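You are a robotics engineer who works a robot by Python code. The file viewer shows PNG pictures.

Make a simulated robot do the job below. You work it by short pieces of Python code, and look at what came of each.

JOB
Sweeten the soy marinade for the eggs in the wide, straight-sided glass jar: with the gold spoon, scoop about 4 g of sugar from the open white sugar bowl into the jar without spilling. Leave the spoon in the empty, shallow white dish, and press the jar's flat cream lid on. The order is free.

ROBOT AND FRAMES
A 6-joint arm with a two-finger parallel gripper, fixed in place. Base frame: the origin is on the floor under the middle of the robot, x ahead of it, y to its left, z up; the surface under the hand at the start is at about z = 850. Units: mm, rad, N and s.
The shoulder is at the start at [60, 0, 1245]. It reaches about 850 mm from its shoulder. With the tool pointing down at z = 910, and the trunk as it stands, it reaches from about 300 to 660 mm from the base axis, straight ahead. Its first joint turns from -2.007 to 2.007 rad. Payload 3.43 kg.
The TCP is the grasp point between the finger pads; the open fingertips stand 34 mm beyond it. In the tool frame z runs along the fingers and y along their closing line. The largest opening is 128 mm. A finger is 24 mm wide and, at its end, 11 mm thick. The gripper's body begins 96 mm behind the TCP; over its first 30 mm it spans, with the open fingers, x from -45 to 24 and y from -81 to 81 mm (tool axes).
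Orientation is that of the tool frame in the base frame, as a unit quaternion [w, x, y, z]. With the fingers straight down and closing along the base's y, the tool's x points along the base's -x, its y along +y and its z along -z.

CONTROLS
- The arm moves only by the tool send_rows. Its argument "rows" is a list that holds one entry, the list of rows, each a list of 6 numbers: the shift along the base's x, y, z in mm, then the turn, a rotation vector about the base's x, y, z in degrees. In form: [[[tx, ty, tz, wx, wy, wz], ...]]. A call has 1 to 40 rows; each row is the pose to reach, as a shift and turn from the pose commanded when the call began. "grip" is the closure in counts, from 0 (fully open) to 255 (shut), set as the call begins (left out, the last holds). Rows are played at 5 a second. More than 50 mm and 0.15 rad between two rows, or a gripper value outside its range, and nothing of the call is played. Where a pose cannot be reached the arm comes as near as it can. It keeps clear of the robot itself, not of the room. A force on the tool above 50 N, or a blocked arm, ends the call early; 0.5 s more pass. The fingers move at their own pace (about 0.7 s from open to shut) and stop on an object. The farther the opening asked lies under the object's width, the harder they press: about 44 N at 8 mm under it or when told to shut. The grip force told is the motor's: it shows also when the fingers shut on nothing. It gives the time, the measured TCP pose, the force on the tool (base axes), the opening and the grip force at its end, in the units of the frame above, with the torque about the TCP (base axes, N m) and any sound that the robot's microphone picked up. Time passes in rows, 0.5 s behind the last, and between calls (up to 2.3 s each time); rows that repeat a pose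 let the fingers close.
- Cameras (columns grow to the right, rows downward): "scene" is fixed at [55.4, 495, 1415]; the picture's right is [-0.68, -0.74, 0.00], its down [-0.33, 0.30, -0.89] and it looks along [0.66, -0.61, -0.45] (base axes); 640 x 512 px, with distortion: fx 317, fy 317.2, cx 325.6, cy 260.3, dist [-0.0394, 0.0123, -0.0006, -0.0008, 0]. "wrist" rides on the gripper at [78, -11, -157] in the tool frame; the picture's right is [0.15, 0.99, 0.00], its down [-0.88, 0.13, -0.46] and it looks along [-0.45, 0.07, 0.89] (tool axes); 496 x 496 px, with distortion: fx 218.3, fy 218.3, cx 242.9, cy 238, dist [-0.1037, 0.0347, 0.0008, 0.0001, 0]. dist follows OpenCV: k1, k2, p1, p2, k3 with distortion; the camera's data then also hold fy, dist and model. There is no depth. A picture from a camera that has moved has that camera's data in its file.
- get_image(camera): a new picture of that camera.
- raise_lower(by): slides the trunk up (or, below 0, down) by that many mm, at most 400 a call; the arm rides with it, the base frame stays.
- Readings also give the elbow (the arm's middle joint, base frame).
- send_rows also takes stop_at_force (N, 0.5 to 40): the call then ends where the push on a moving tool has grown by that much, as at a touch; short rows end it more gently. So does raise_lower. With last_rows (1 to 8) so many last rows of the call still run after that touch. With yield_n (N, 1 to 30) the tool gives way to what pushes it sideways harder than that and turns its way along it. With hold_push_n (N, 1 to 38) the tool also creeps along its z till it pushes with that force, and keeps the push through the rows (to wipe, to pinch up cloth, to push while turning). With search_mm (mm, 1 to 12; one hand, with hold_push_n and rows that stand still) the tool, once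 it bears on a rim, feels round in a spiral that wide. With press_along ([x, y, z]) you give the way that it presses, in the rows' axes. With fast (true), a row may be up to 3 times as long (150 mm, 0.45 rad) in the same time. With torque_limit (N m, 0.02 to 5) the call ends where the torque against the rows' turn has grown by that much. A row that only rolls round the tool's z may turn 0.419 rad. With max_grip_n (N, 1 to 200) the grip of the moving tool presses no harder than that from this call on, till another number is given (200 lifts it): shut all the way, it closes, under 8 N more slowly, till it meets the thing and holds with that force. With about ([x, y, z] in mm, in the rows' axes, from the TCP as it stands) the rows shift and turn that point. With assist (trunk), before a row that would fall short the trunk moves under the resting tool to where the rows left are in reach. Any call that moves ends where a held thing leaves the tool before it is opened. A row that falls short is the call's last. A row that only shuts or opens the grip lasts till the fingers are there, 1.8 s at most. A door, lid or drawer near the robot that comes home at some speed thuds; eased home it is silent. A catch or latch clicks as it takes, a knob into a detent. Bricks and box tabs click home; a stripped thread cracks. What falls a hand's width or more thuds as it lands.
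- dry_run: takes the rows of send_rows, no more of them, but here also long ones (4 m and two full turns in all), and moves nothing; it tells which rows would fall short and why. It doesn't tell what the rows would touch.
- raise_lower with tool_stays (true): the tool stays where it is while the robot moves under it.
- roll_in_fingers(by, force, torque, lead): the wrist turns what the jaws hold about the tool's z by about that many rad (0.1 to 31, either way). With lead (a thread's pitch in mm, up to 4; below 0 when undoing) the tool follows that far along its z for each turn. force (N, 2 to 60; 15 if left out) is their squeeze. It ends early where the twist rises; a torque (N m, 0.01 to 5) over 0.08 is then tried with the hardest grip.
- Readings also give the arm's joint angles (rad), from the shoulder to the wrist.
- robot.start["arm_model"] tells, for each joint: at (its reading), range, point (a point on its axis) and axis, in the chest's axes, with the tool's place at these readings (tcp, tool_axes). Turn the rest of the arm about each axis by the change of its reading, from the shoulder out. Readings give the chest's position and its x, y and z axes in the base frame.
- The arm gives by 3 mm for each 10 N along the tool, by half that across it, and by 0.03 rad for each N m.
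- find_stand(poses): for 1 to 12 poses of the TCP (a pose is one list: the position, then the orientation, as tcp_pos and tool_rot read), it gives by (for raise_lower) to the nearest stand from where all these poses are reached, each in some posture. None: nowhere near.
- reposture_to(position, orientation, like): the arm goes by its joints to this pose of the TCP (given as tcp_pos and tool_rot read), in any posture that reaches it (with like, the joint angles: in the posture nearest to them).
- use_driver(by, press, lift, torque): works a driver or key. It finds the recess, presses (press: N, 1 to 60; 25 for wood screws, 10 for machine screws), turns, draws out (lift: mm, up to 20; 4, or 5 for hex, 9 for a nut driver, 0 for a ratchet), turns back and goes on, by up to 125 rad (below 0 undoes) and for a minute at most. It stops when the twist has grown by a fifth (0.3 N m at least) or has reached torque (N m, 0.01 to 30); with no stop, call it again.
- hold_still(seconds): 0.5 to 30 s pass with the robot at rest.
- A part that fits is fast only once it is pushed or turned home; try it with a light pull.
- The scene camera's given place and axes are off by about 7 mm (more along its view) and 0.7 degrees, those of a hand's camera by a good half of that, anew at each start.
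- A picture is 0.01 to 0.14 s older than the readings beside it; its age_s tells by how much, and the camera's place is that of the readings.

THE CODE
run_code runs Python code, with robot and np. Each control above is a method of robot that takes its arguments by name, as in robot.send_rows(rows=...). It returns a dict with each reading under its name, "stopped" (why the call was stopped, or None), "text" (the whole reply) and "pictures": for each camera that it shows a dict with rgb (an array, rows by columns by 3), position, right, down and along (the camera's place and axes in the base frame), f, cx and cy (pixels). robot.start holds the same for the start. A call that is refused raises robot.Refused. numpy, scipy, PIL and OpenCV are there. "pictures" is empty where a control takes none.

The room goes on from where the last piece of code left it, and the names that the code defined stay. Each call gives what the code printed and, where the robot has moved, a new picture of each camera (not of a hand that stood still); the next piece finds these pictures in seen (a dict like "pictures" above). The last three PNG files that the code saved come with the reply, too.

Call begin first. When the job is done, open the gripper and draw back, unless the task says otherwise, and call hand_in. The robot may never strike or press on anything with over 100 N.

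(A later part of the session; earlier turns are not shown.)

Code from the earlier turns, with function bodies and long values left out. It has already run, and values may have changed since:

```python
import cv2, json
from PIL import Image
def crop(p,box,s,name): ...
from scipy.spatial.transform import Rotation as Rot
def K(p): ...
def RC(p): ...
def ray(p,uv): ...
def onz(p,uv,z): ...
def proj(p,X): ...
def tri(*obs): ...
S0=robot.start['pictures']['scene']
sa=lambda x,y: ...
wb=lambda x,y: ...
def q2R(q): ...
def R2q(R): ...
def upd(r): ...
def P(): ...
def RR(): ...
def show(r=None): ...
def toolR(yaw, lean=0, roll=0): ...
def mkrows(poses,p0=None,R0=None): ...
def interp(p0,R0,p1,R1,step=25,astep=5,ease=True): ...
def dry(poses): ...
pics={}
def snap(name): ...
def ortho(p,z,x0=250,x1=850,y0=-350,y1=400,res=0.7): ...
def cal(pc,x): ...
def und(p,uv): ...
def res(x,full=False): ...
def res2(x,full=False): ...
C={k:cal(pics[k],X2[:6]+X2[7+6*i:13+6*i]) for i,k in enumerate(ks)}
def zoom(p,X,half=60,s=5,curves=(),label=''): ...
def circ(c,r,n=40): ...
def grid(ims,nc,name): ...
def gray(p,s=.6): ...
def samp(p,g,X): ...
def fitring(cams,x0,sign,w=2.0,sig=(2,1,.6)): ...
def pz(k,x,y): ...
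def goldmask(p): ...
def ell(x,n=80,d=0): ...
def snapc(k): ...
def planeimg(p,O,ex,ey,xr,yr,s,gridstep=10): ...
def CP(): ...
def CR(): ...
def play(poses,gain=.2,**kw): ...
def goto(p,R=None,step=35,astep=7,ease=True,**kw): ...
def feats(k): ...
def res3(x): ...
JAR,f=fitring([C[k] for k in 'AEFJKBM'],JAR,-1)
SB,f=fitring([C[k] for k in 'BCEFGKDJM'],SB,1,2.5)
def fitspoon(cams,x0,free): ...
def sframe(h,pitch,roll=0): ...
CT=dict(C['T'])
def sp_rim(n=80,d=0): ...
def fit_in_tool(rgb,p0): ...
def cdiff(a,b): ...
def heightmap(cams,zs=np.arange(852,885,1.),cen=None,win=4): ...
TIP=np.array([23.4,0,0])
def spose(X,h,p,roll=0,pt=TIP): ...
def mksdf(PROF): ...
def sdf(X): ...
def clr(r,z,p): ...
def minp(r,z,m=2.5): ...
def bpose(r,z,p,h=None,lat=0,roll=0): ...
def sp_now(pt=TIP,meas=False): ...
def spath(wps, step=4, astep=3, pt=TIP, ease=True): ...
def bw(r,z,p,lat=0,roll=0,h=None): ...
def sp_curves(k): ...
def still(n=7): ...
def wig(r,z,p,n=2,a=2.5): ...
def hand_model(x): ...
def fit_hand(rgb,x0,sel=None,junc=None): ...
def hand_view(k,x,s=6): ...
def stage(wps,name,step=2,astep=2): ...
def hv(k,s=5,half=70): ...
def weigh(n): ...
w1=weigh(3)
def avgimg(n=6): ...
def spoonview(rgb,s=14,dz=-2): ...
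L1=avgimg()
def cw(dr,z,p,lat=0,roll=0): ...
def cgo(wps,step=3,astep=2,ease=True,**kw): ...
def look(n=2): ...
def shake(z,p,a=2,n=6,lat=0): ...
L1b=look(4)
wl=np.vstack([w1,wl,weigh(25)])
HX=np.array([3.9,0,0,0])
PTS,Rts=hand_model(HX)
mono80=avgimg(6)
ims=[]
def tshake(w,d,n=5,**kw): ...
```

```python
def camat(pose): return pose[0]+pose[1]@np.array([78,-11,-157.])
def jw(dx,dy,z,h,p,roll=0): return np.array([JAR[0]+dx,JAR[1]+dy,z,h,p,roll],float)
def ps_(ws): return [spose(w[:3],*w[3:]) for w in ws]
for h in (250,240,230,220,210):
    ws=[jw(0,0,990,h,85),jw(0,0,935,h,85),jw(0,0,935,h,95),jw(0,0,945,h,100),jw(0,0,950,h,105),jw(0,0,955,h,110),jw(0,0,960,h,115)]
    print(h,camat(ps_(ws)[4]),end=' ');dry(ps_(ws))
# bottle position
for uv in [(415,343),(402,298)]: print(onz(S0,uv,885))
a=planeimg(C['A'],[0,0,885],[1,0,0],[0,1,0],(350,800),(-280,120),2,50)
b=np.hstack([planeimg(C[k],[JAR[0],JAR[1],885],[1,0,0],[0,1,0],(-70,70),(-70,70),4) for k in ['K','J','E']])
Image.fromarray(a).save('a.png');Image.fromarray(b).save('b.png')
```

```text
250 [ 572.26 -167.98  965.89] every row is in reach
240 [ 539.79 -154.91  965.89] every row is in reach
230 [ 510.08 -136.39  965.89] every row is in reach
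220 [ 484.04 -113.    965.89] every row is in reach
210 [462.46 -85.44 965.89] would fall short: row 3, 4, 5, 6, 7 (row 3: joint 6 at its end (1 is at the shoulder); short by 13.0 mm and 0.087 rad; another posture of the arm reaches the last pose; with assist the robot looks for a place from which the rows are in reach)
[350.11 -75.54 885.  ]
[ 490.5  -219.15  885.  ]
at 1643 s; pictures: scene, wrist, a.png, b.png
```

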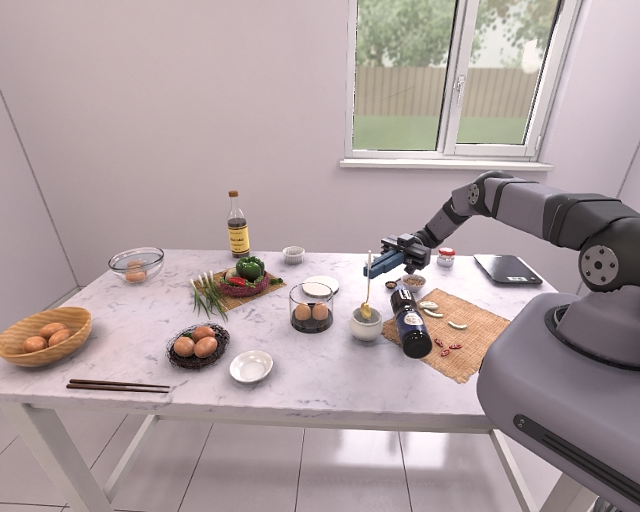

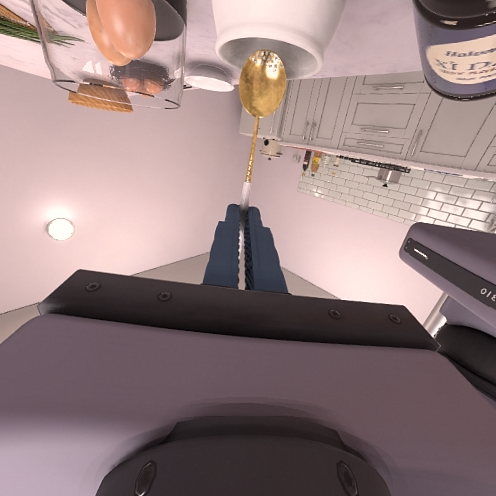

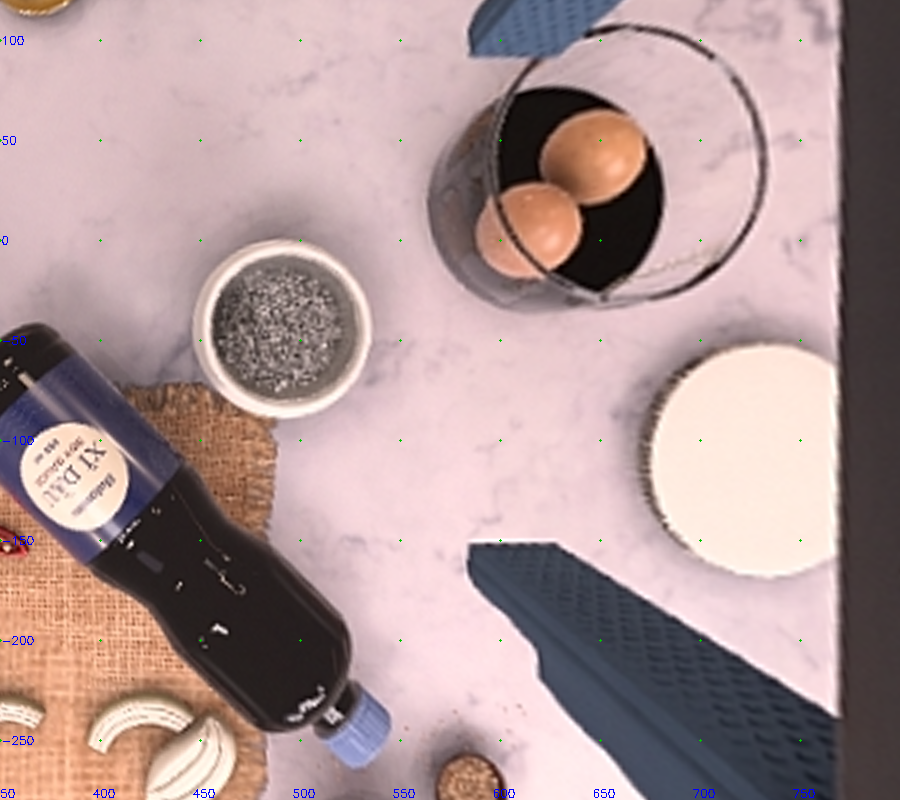

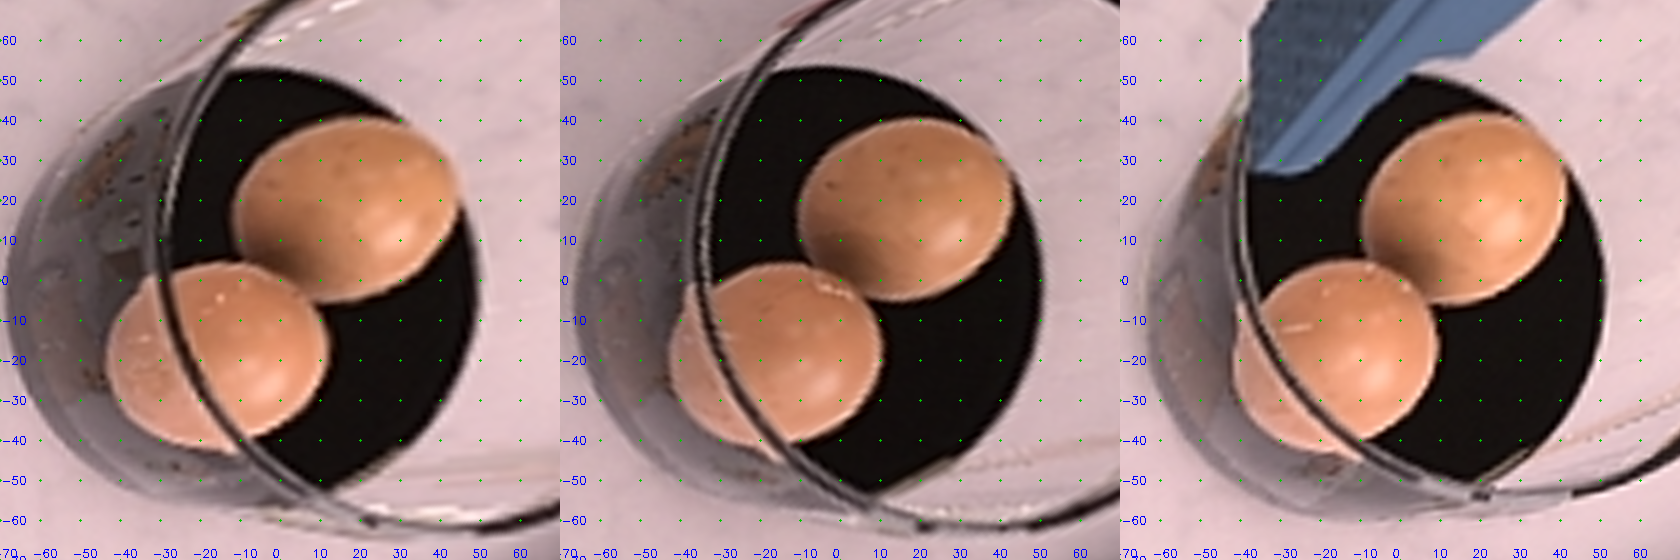

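```python
ims=[]
ws=[bw(0,918,90),bw(0,920,90,h=240),bw(0,922,100,h=240),bw(0,925,108,h=240)]
dry(ps_(ws));print([camat(p) for p in ps_(ws)])
play(spath(ws[:2],step=3,astep=3),gain=.1)
play(spath(ws[2:3],step=3,astep=2),gain=.1);look();show()
play(spath(ws[3:],step=3,astep=2),gain=.1);look();show()
Image.fromarray(np.hstack([spoonview(i,11) for i in ims])).save('a.png')
```

```text
every row is in reach
[array([ 501.65, -234.73,  985.25]), array([ 405.43, -214.7 ,  987.25]), array([ 401.03, -222.32,  955.31]), array([ 399.68, -224.66,  930.38])]
{'stopped': None, 'time': 1675.9, 'tcp_pos': [466.4, -88.8, 1049.3], 'force': [-0.2, 0.4, -0.3], 'torque': [0.0, 0.02, -0.01], 'finger_gap': 5.8, 'grasp_force': 22.9, 'joint angles': [0.827, 1.262, 0.0, 1.588, 1.311, 1.765, -2.855], 'chest position': [0.5, 0.0, 1245.2]}
STOP/short time: 1694.2
tcp_pos: [459.7, -71.2, 1056.4]
tool_rot: [0.635, -0.39, 0.588, 0.315]
force: [0.2, -0.3, -0.2]
torque: [-0.03, -0.01, -0.03]
finger_gap: 5.8
grasp_force: 22.9
joint angles: [0.813, 1.136, 0.0, 1.742, 1.293, 1.649, -3.012]
elbow: [254.9, -204.4, 1336.3]
out of reach, approached as far as the arm can: row 9 (row 9: joint 6 at its end (1 is at the shoulder); short by 3.0 mm and 0.017 rad)
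joints allow a turn about the tool's z of: [5.934, 0.0]
trunk travel left (down, up): [-925.0, 65.0]
chest position: [0.5, 0.0, 1245.2]
chest axes: [[1.0, 0.0, 0.0], [0.0, 1.0, 0.0], [0.0, 0.0, 1.0]]
{'stopped': None, 'time': 1695.1, 'tcp_pos': [459.8, -71.4, 1056.0], 'force': [-0.3, -0.6, -0.1], 'torque': [-0.04, 0.04, 0.02], 'finger_gap': 5.8, 'grasp_force': 23.3, 'joint angles': [0.813, 1.145, 0.0, 1.737, 1.295, 1.656, -3.016], 'chest position': [0.6, 0.0, 1245.2]}
at 1695 s; pictures: scene, wrist, a.png
```

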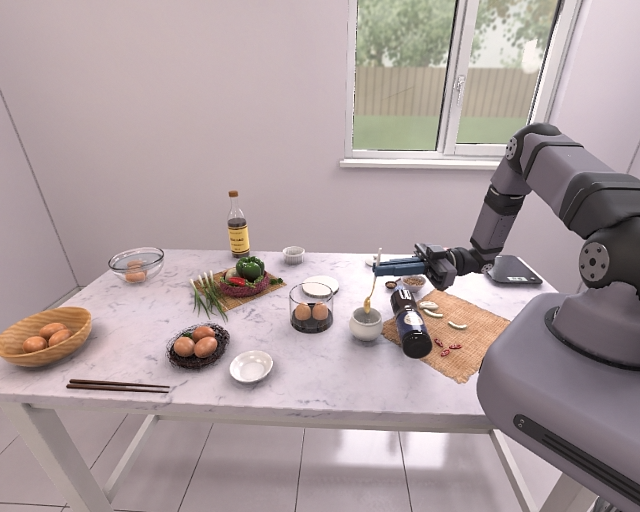

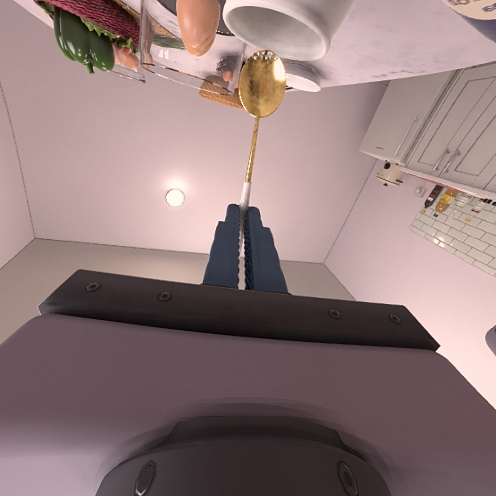

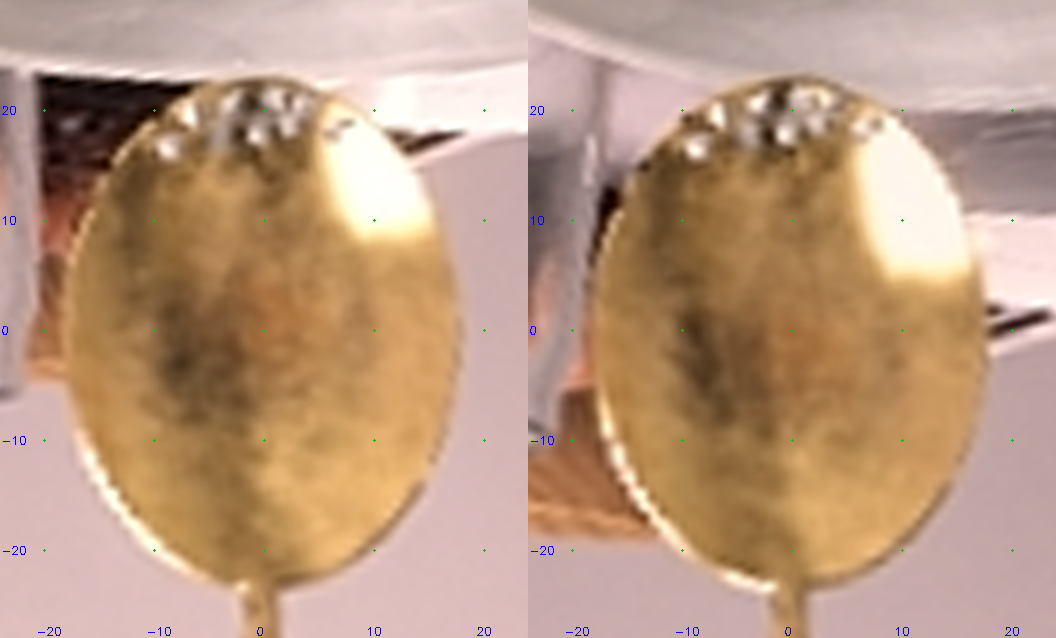

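```python
def sframe(h,pitch,roll=0): return Rot.from_euler('ZXY',[h,roll,pitch],degrees=True).as_matrix()
def sp_now(pt=TIP,meas=False):
    p,R=(P(),RR()) if meas else (CP(),CR())
    Rs=R@Rts;e=Rot.from_matrix(Rs).as_euler('ZXY',degrees=True);return p+R@PTS+Rs@pt,e[[0,2,1]]
print(sp_now(),sp_now(meas=True),camat((P(),RR())))
ws=[bw(0,925,90,h=243),bw(0,922,80,h=255),bw(0,925,60)]
pp=spath(ws,step=3,astep=3);print(len(pp),np.array([camat(p) for p in pp]).min(0));dry(pp[:40])
play(pp,gain=.1);show()
play(spath([bw(12,930,30),bw(23.4,931,0)],step=4,astep=4),gain=.1);show();snapc('e0')
sa_=pics['s7']['s']['rgb'];sb_=pics['e0']['s']['rgb']
Image.fromarray(np.vstack([cv2.resize(i[235:400,270:540],None,fx=4,fy=4,interpolation=cv2.INTER_CUBIC) for i in (sa_,sb_)])).save('b.png')
Image.fromarray(np.hstack([cv2.resize(i[0:240,100:496],None,fx=2,fy=2,interpolation=cv2.INTER_CUBIC) for i in (L1b,avgimg(3))])).save('a.png')
```

```text
(array([492.29, -47.21, 924.68]), array([-119.89,   93.94,    7.18])) (array([493.15, -46.52, 924.64]), array([-119.93,   94.45,    7.29])) [ 399.74 -216.84  977.93]
21 [ 399.67 -219.97  980.21]
every row is in reach
{'stopped': None, 'time': 1699.8, 'tcp_pos': [491.3, -1.1, 1055.0], 'force': [0.0, -0.6, -0.8], 'torque': [-0.02, -0.01, 0.02], 'finger_gap': 5.8, 'grasp_force': 23.4, 'joint angles': [0.457, 0.902, 0.0, 1.536, 0.873, 1.384, -2.512], 'chest position': [0.4, 0.1, 1245.2]}
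{'stopped': None, 'time': 1704.3, 'tcp_pos': [489.8, 67.1, 958.4], 'force': [-0.3, -0.2, 0.2], 'torque': [0.05, -0.02, 0.02], 'finger_gap': 5.8, 'grasp_force': 23.9, 'joint angles': [-0.188, 0.768, 0.0, 1.751, -0.101, 0.632, -1.295], 'chest position': [0.6, 0.0, 1245.2]}
at 1705 s; pictures: scene, wrist, b.png, a.png
```

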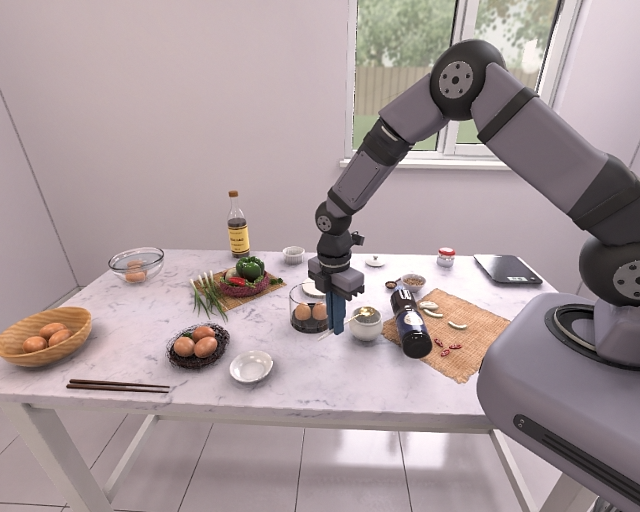

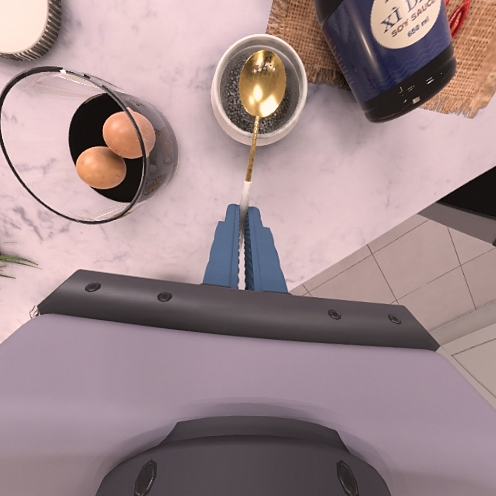

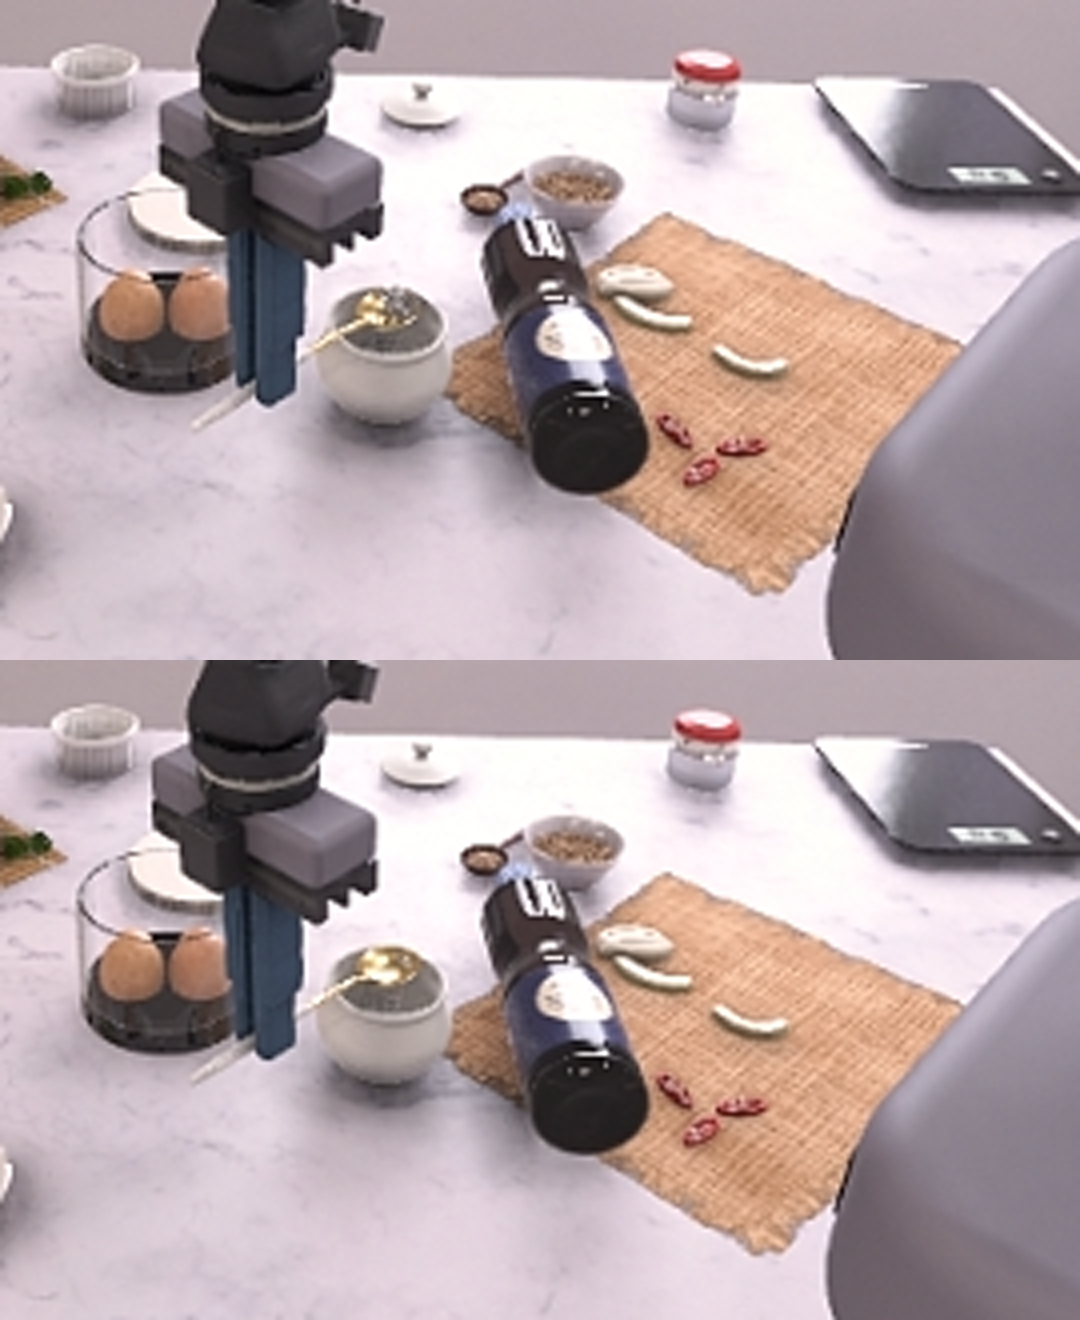

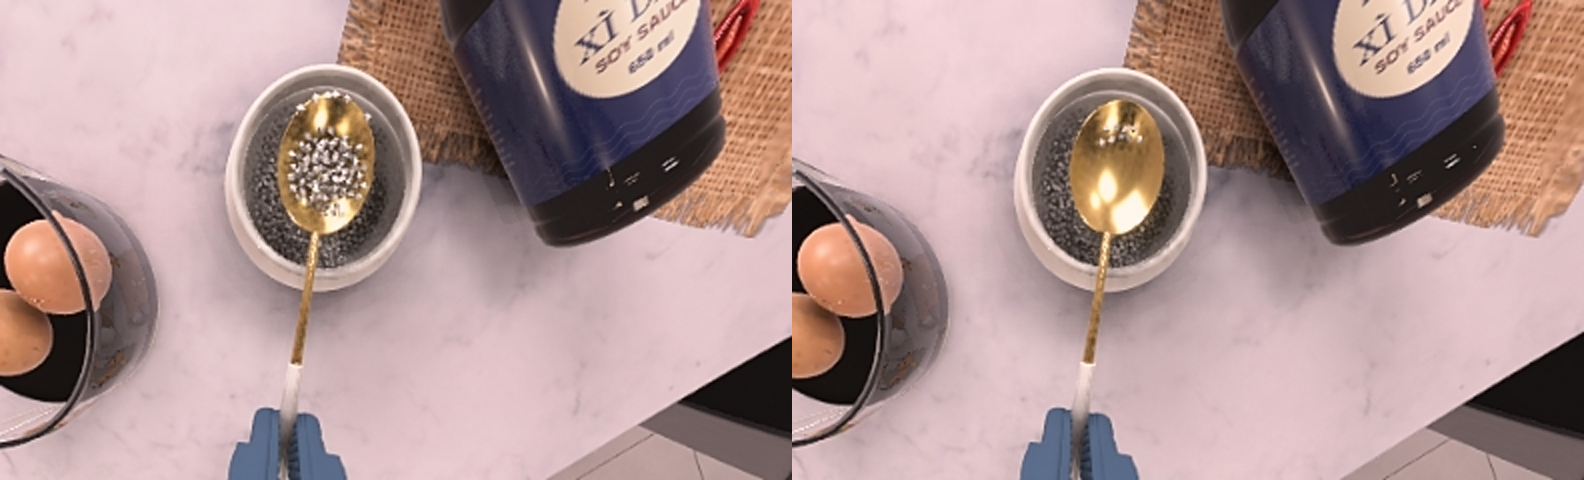

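```python
E0=avgimg(4)
we=weigh(25);print(len(we),np.round(we.mean(0)*1000,1),np.round(we.std(0,ddof=1)*1000,1))
Image.fromarray(np.hstack([spoonview(i,14) for i in (E0,mono80)])).save('a.png')
```

```text
25 [   9.2   -2.4 -343.2] [30.5 25.2 33.5]
at 2455 s; pictures: scene, wrist, a.png
```

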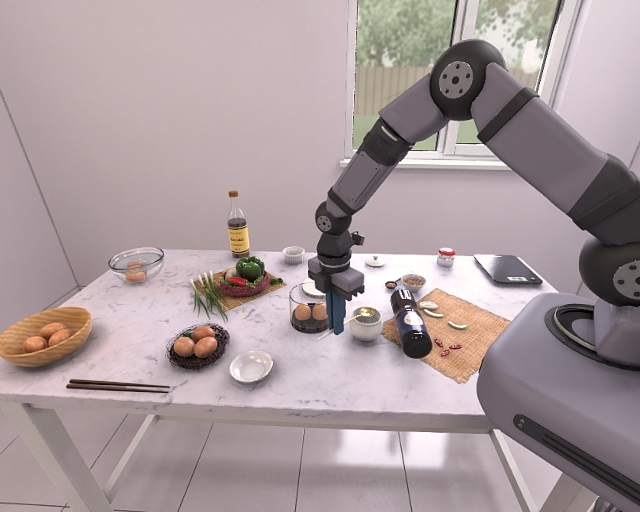

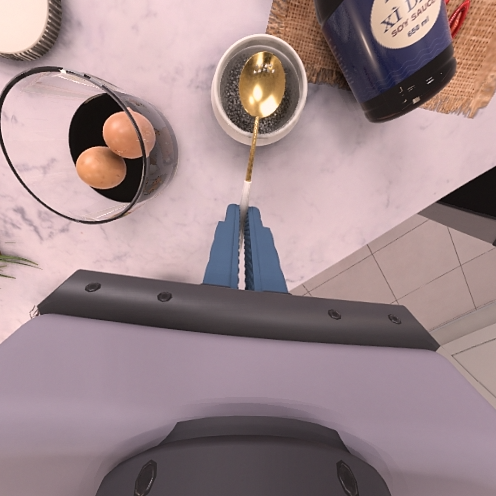

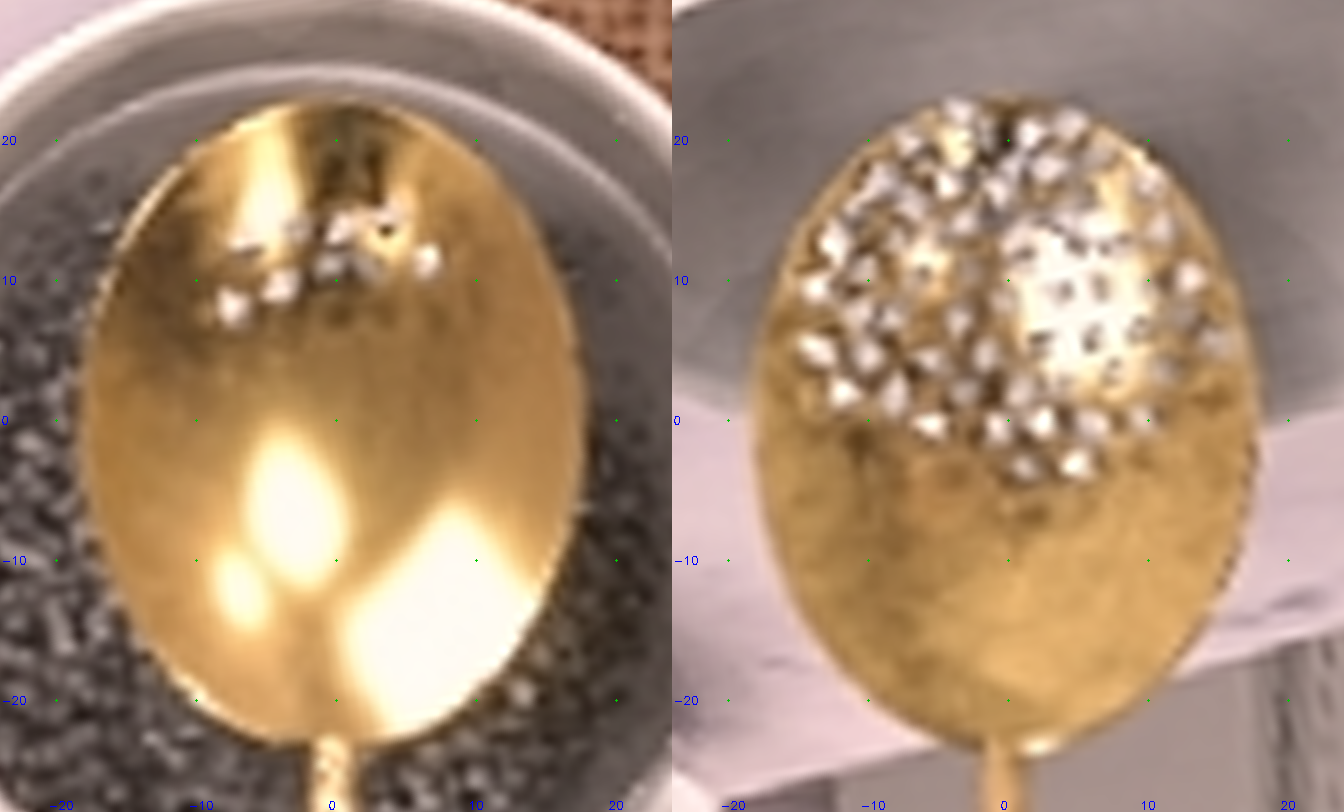

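```python
we=np.vstack([we,weigh(25)]);print(len(we),np.round(we.mean(0)*1000,1),np.round(we.std(0,ddof=1)*1000,1))
print('load g',(we.mean(0)-wl.mean(0))[2]/9.81*1000,'+-',.026*np.sqrt(1/len(we)+1/len(wl))/9.81*1000)
E1=avgimg(4);print(fit_hand(E0,HX),fit_hand(E1,HX));show()
```

```text
50 [   7.    -4.  -342.6] [29.2 27.8 27. ]
load g 4.030872287753046 +- 0.5547388819685779
(array([ 5.09, -2.1 , -0.02,  0.04]), np.float64(-28.235618219372277)) (array([ 2.62, -2.13, -0.01,  0.  ]), np.float64(-29.150320734389428))
{'stopped': None, 'time': 3205.0, 'tcp_pos': [489.7, 67.0, 958.4], 'force': [-0.1, 0.4, -0.1], 'torque': [0.02, -0.02, 0.01], 'finger_gap': 5.8, 'grasp_force': 22.9, 'joint angles': [-0.187, 0.768, 0.0, 1.751, -0.099, 0.632, -1.297], 'chest position': [0.5, 0.0, 1245.2]}
at 3205 s; pictures: scene, wrist
```

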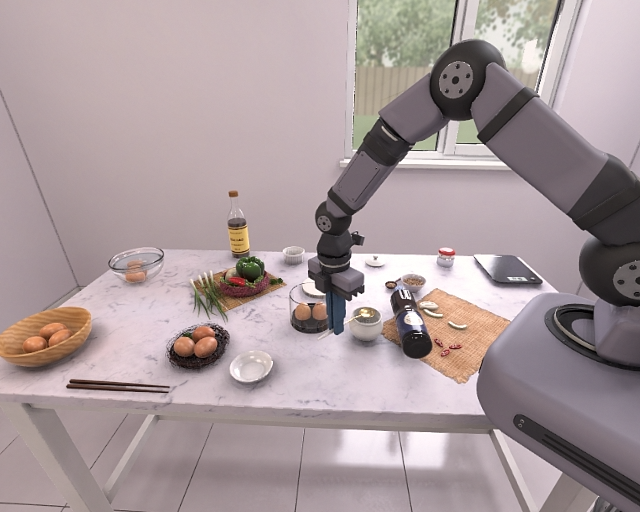

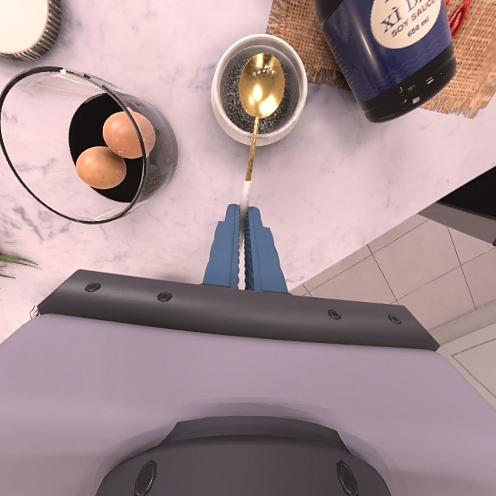

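```python
HX=np.array([2.4,0,0,0]);PTS,Rts=hand_model(HX)
cgo([cw(0,945,0),cw(-35,945,0,lat=-45)],step=6);snapc('g1')
cgo([cw(-35,945,0,lat=35)],step=8);snapc('g2')
print(fit_hand(pics['g1']['w']['rgb'],HX),fit_hand(pics['g2']['w']['rgb'],HX))
cgo([cw(0,945,0)],step=6)
play(spath([bw(5,935,40),bw(-6,922,68)],step=8,astep=4));snapc('g3');print(fit_hand(avgimg(3),HX))
Image.fromarray(np.hstack([planeimg(C[k],[SB[0],SB[1],864],[1,0,0],[0,1,0],(-45,45),(-45,45),8) for k in ['g1','g2']])).save('a.png')
```

```text
(array([ 0.5 , -0.49,  0.02, -0.15]), np.float64(-32.83604629153434)) (array([ 1.26, -0.87,  0.  ,  0.21]), np.float64(-32.59198300276252))
(array([ 0.09,  0.16,  0.03, -0.12]), np.float64(-38.72703944966726))
at 3221 s; pictures: scene, wrist, a.png
```

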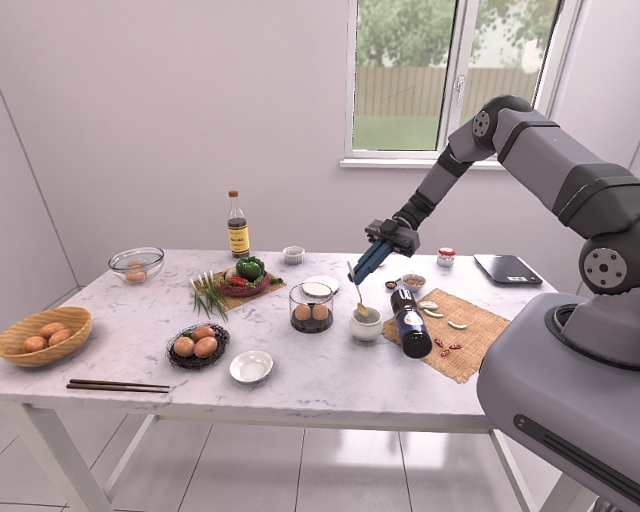

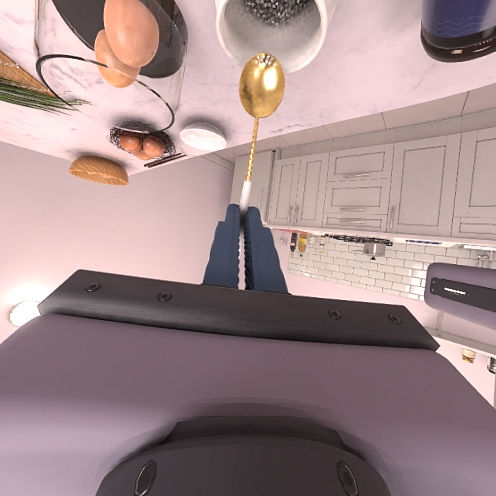

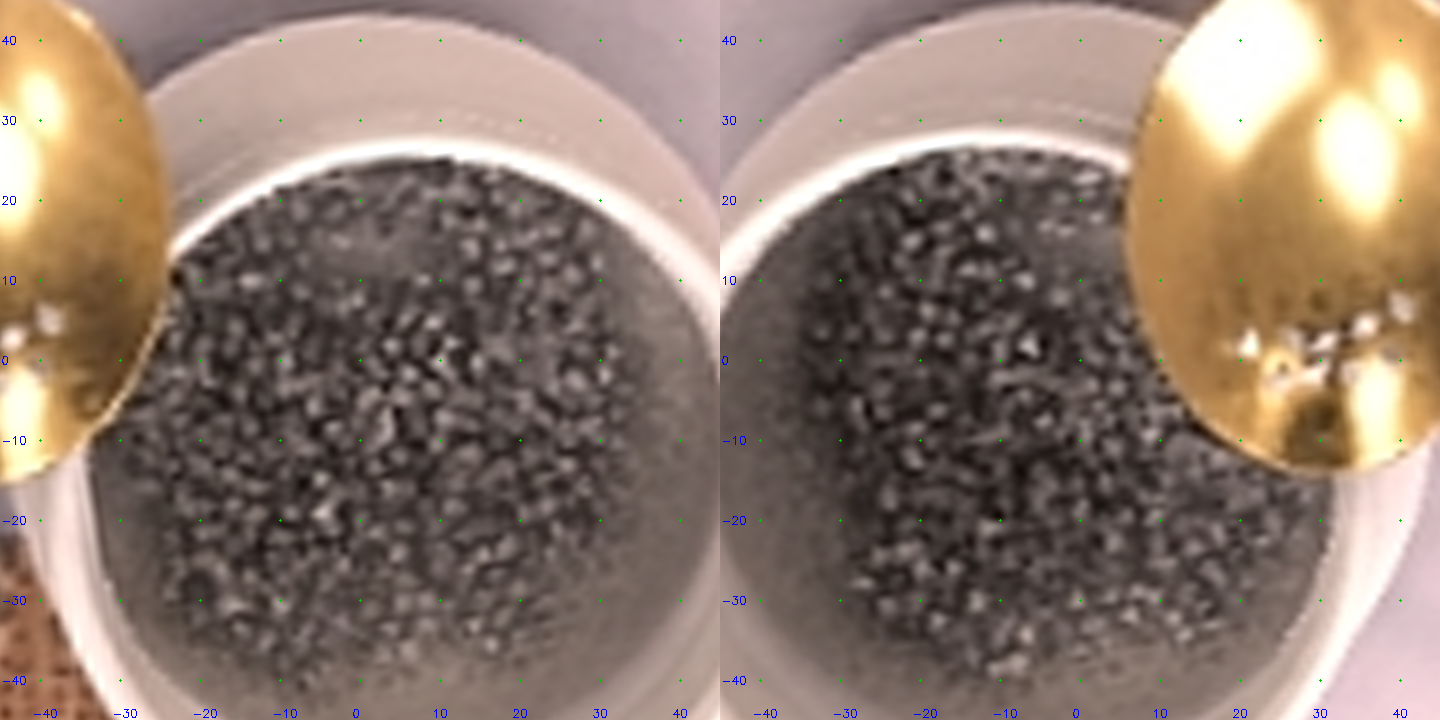

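```python
HX=np.array([.7,0,0,0]);PTS,Rts=hand_model(HX)
stage([bw(-5,900,68),bw(-13,872,72)],'t0',step=5,astep=3)
stage([bw(-14,865,72),bw(-12,862,70),bw(-8,860.8,67)],'t1',step=1.5,astep=1.5)
stage([bw(0,860.6,59),bw(8,860.6,53)],'t2',step=1.5,astep=1.5)
stage([bw(16,860.6,48),bw(21,861,45)],'t3',step=1.5,astep=1.5)
stage([bw(25,862,42.5),bw(28,864.5,39),bw(31,868,35.5)],'t4',step=1.5,astep=1.5)
stage([bw(33,872,32.5),bw(35.5,878,28.5),bw(36.5,885,23.5)],'t5',step=1.5,astep=1.5)
stage([bw(35,892,19),bw(32,900,14),bw(30,907,9.5)],'t6',step=2,astep=1.5)
stage([bw(27,916,3),bw(24,925,0)],'t7',step=2,astep=1.5)
L2=avgimg(4)
grid([hv(k) for k in ['t3','t4','t5','t7']],2,'b.png')
Image.fromarray(np.hstack([spoonview(i,14) for i in (L1,L2)])).save('a.png')
```

```text
t0 (array([490.01, -31.  , 871.97]), array([-89.99,  72.15,  -0.08])) [0.0, 0.0, -0.43] 5.8
t1 (array([490.7 , -36.94, 861.04]), array([-90.19,  67.17,   0.08])) [-0.14, 0.17, 0.11] 5.8
t2 (array([490.25, -53.45, 860.98]), array([-90.16,  53.32,   0.01])) [-0.08, 0.32, -0.34] 5.8
t3 (array([490.55, -66.65, 860.13]), array([-90.27,  45.05,   0.06])) [0.21, 0.13, -0.33] 5.8
t4 (array([490.65, -76.47, 867.33]), array([-90.24,  35.72,  -0.09])) [-0.22, -0.03, -0.42] 5.8
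t5 (array([488.98, -81.76, 884.96]), array([-90.25,  23.56,  -0.15])) [-0.09, -0.16, -0.51] 5.8
t6 (array([491.07, -75.35, 906.27]), array([-89.97,   9.41,  -0.12])) [0.19, 0.02, 0.05] 5.8
t7 (array([490.52, -68.75, 925.39]), array([-90.15,  -0.07,  -0.03])) [0.12, -0.08, -0.48] 5.8
at 3261 s; pictures: scene, wrist, b.png, a.png
```

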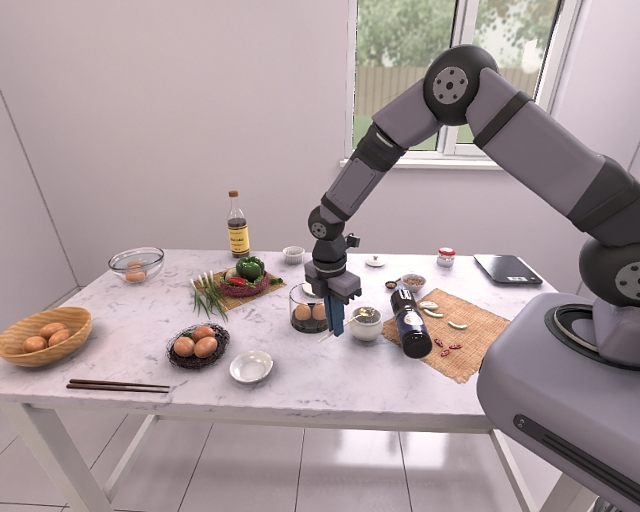

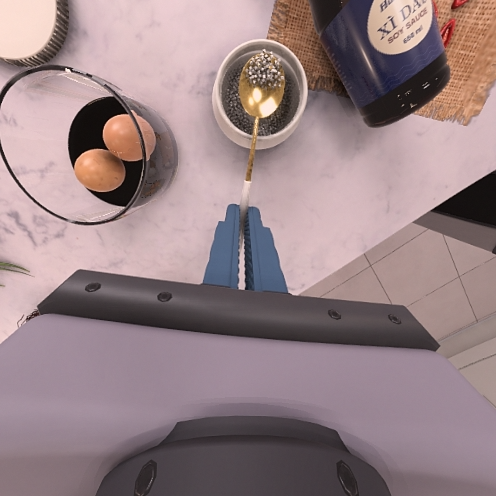

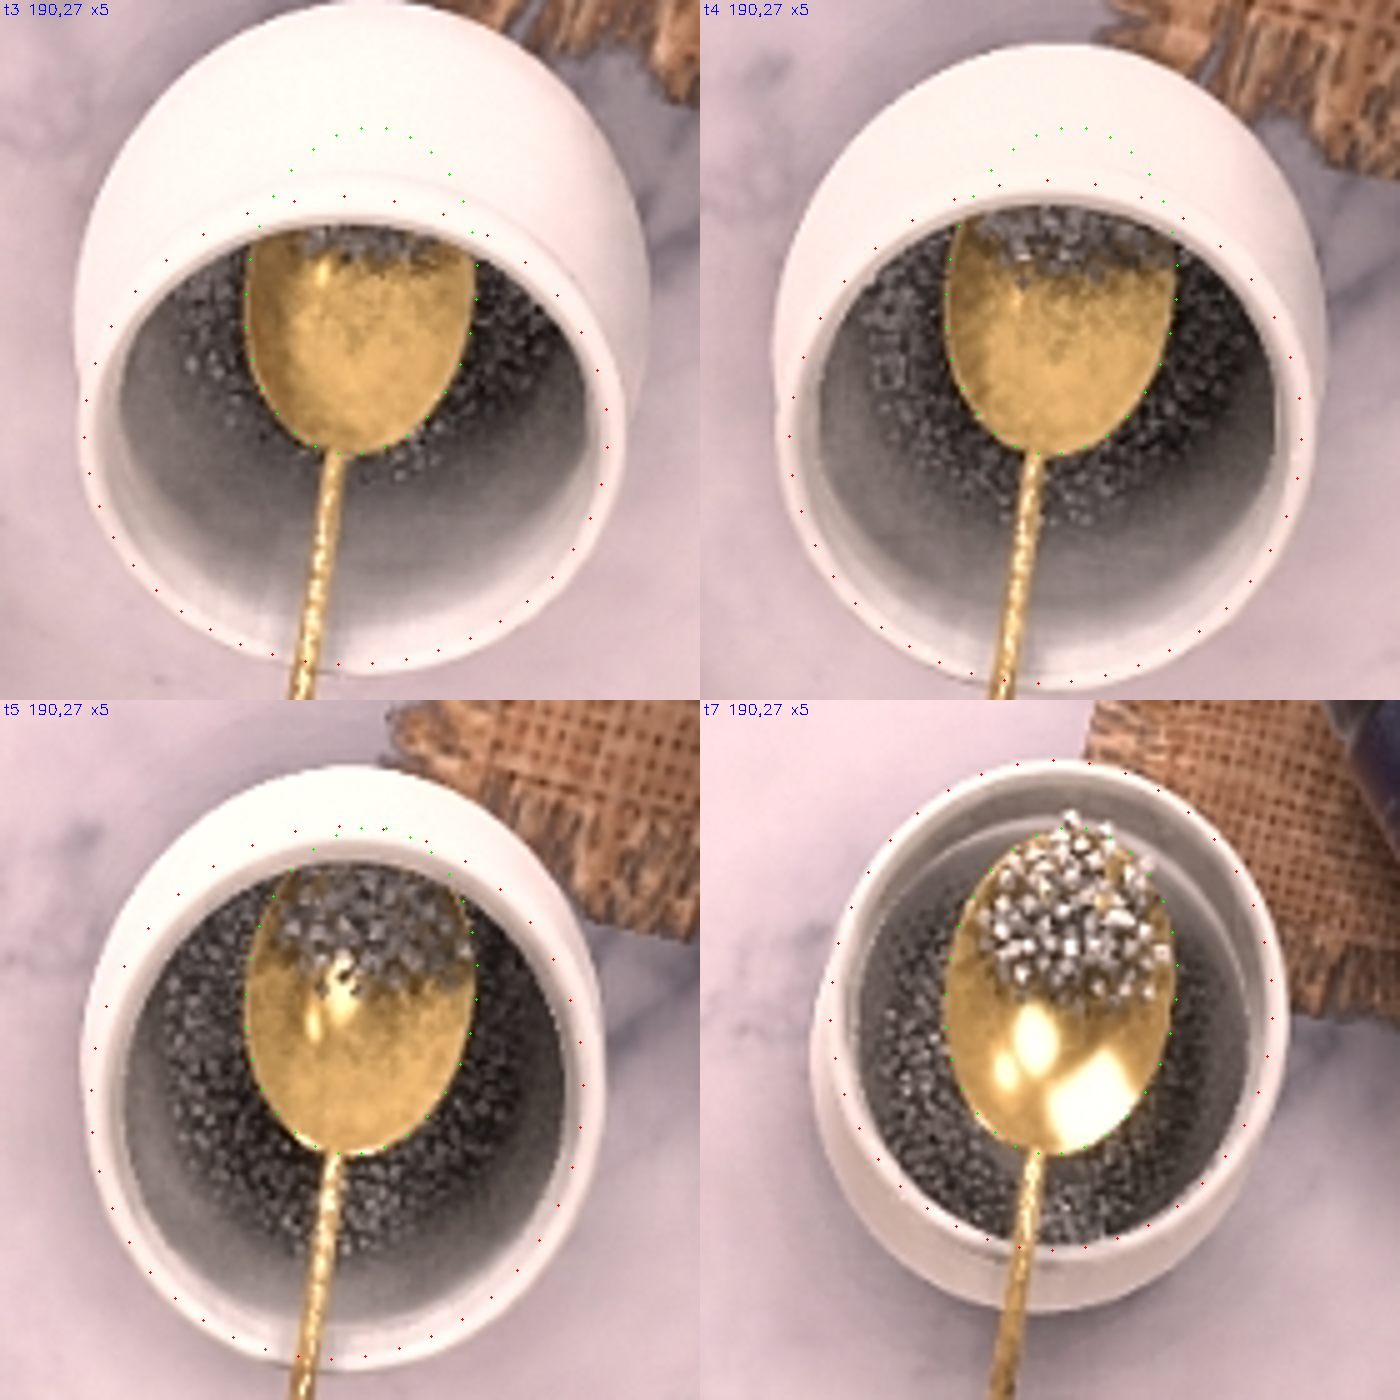

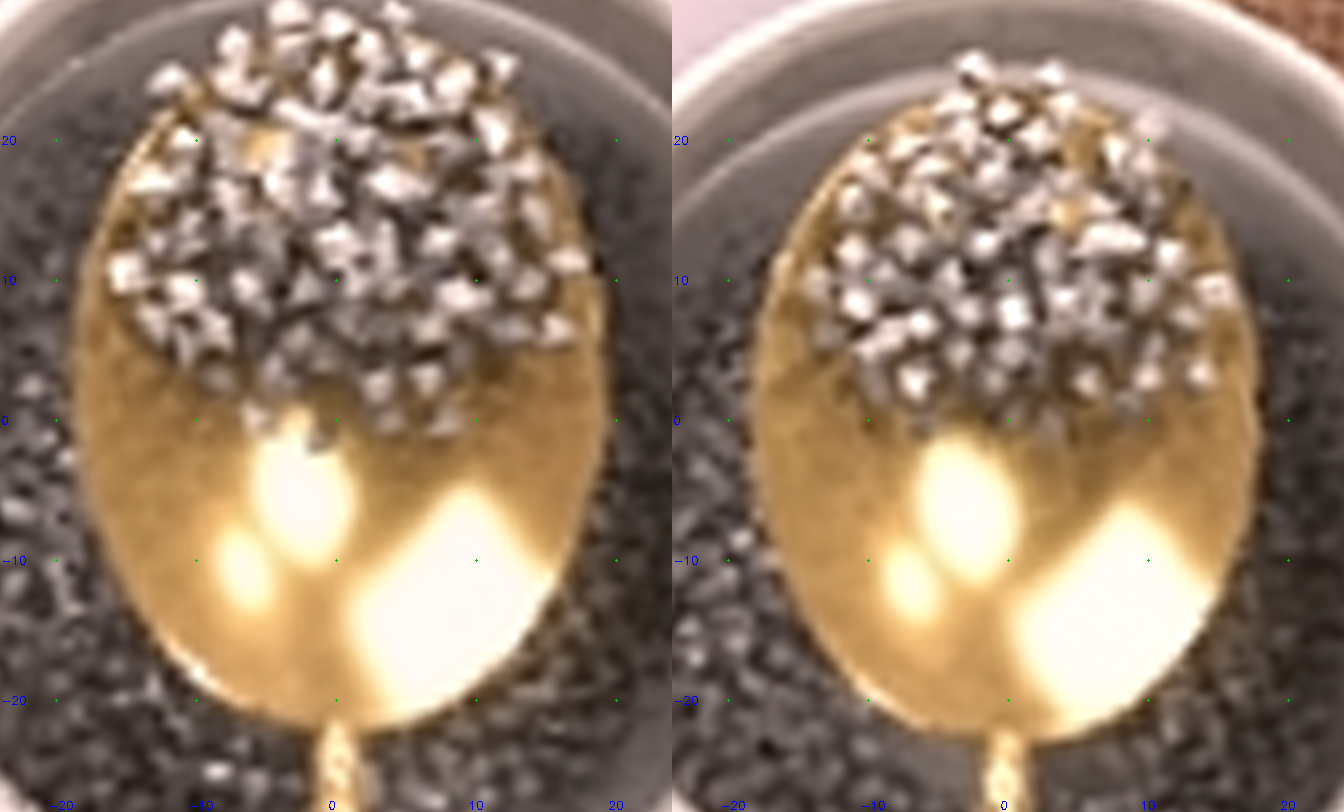

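```python
ims=[]
cgo([cw(0,931,0),cw(0,936,-15)]);look()
cgo([cw(0,941,-25)]);look()
cgo([cw(0,935,-12),cw(0,931,0)]);L2b=look(4)
w2=weigh(25);print(len(w2),np.round(w2.mean(0)*1000,1),'g over tare',(we.mean(0)-w2.mean(0))[2]/9.81*1000)
Image.fromarray(np.hstack([spoonview(i,11) for i in ims])).save('a.png')
def sv(rgb,piv,s=14):
    c=dict(CT);c['rgb']=rgb;p,R=hand_model([piv,0,0,0])
    return planeimg(c,p+R[:,2]*-3,-R[:,1],R[:,0],(-24,24),(-28,30),s)
Image.fromarray(np.hstack([sv(L1b,5.2),sv(L2b,.7)])).save('b.png')
```

```text
25 [  -6.4   15.6 -369.2] g over tare 2.711518858307867
at 4022 s; pictures: scene, wrist, a.png, b.png
```

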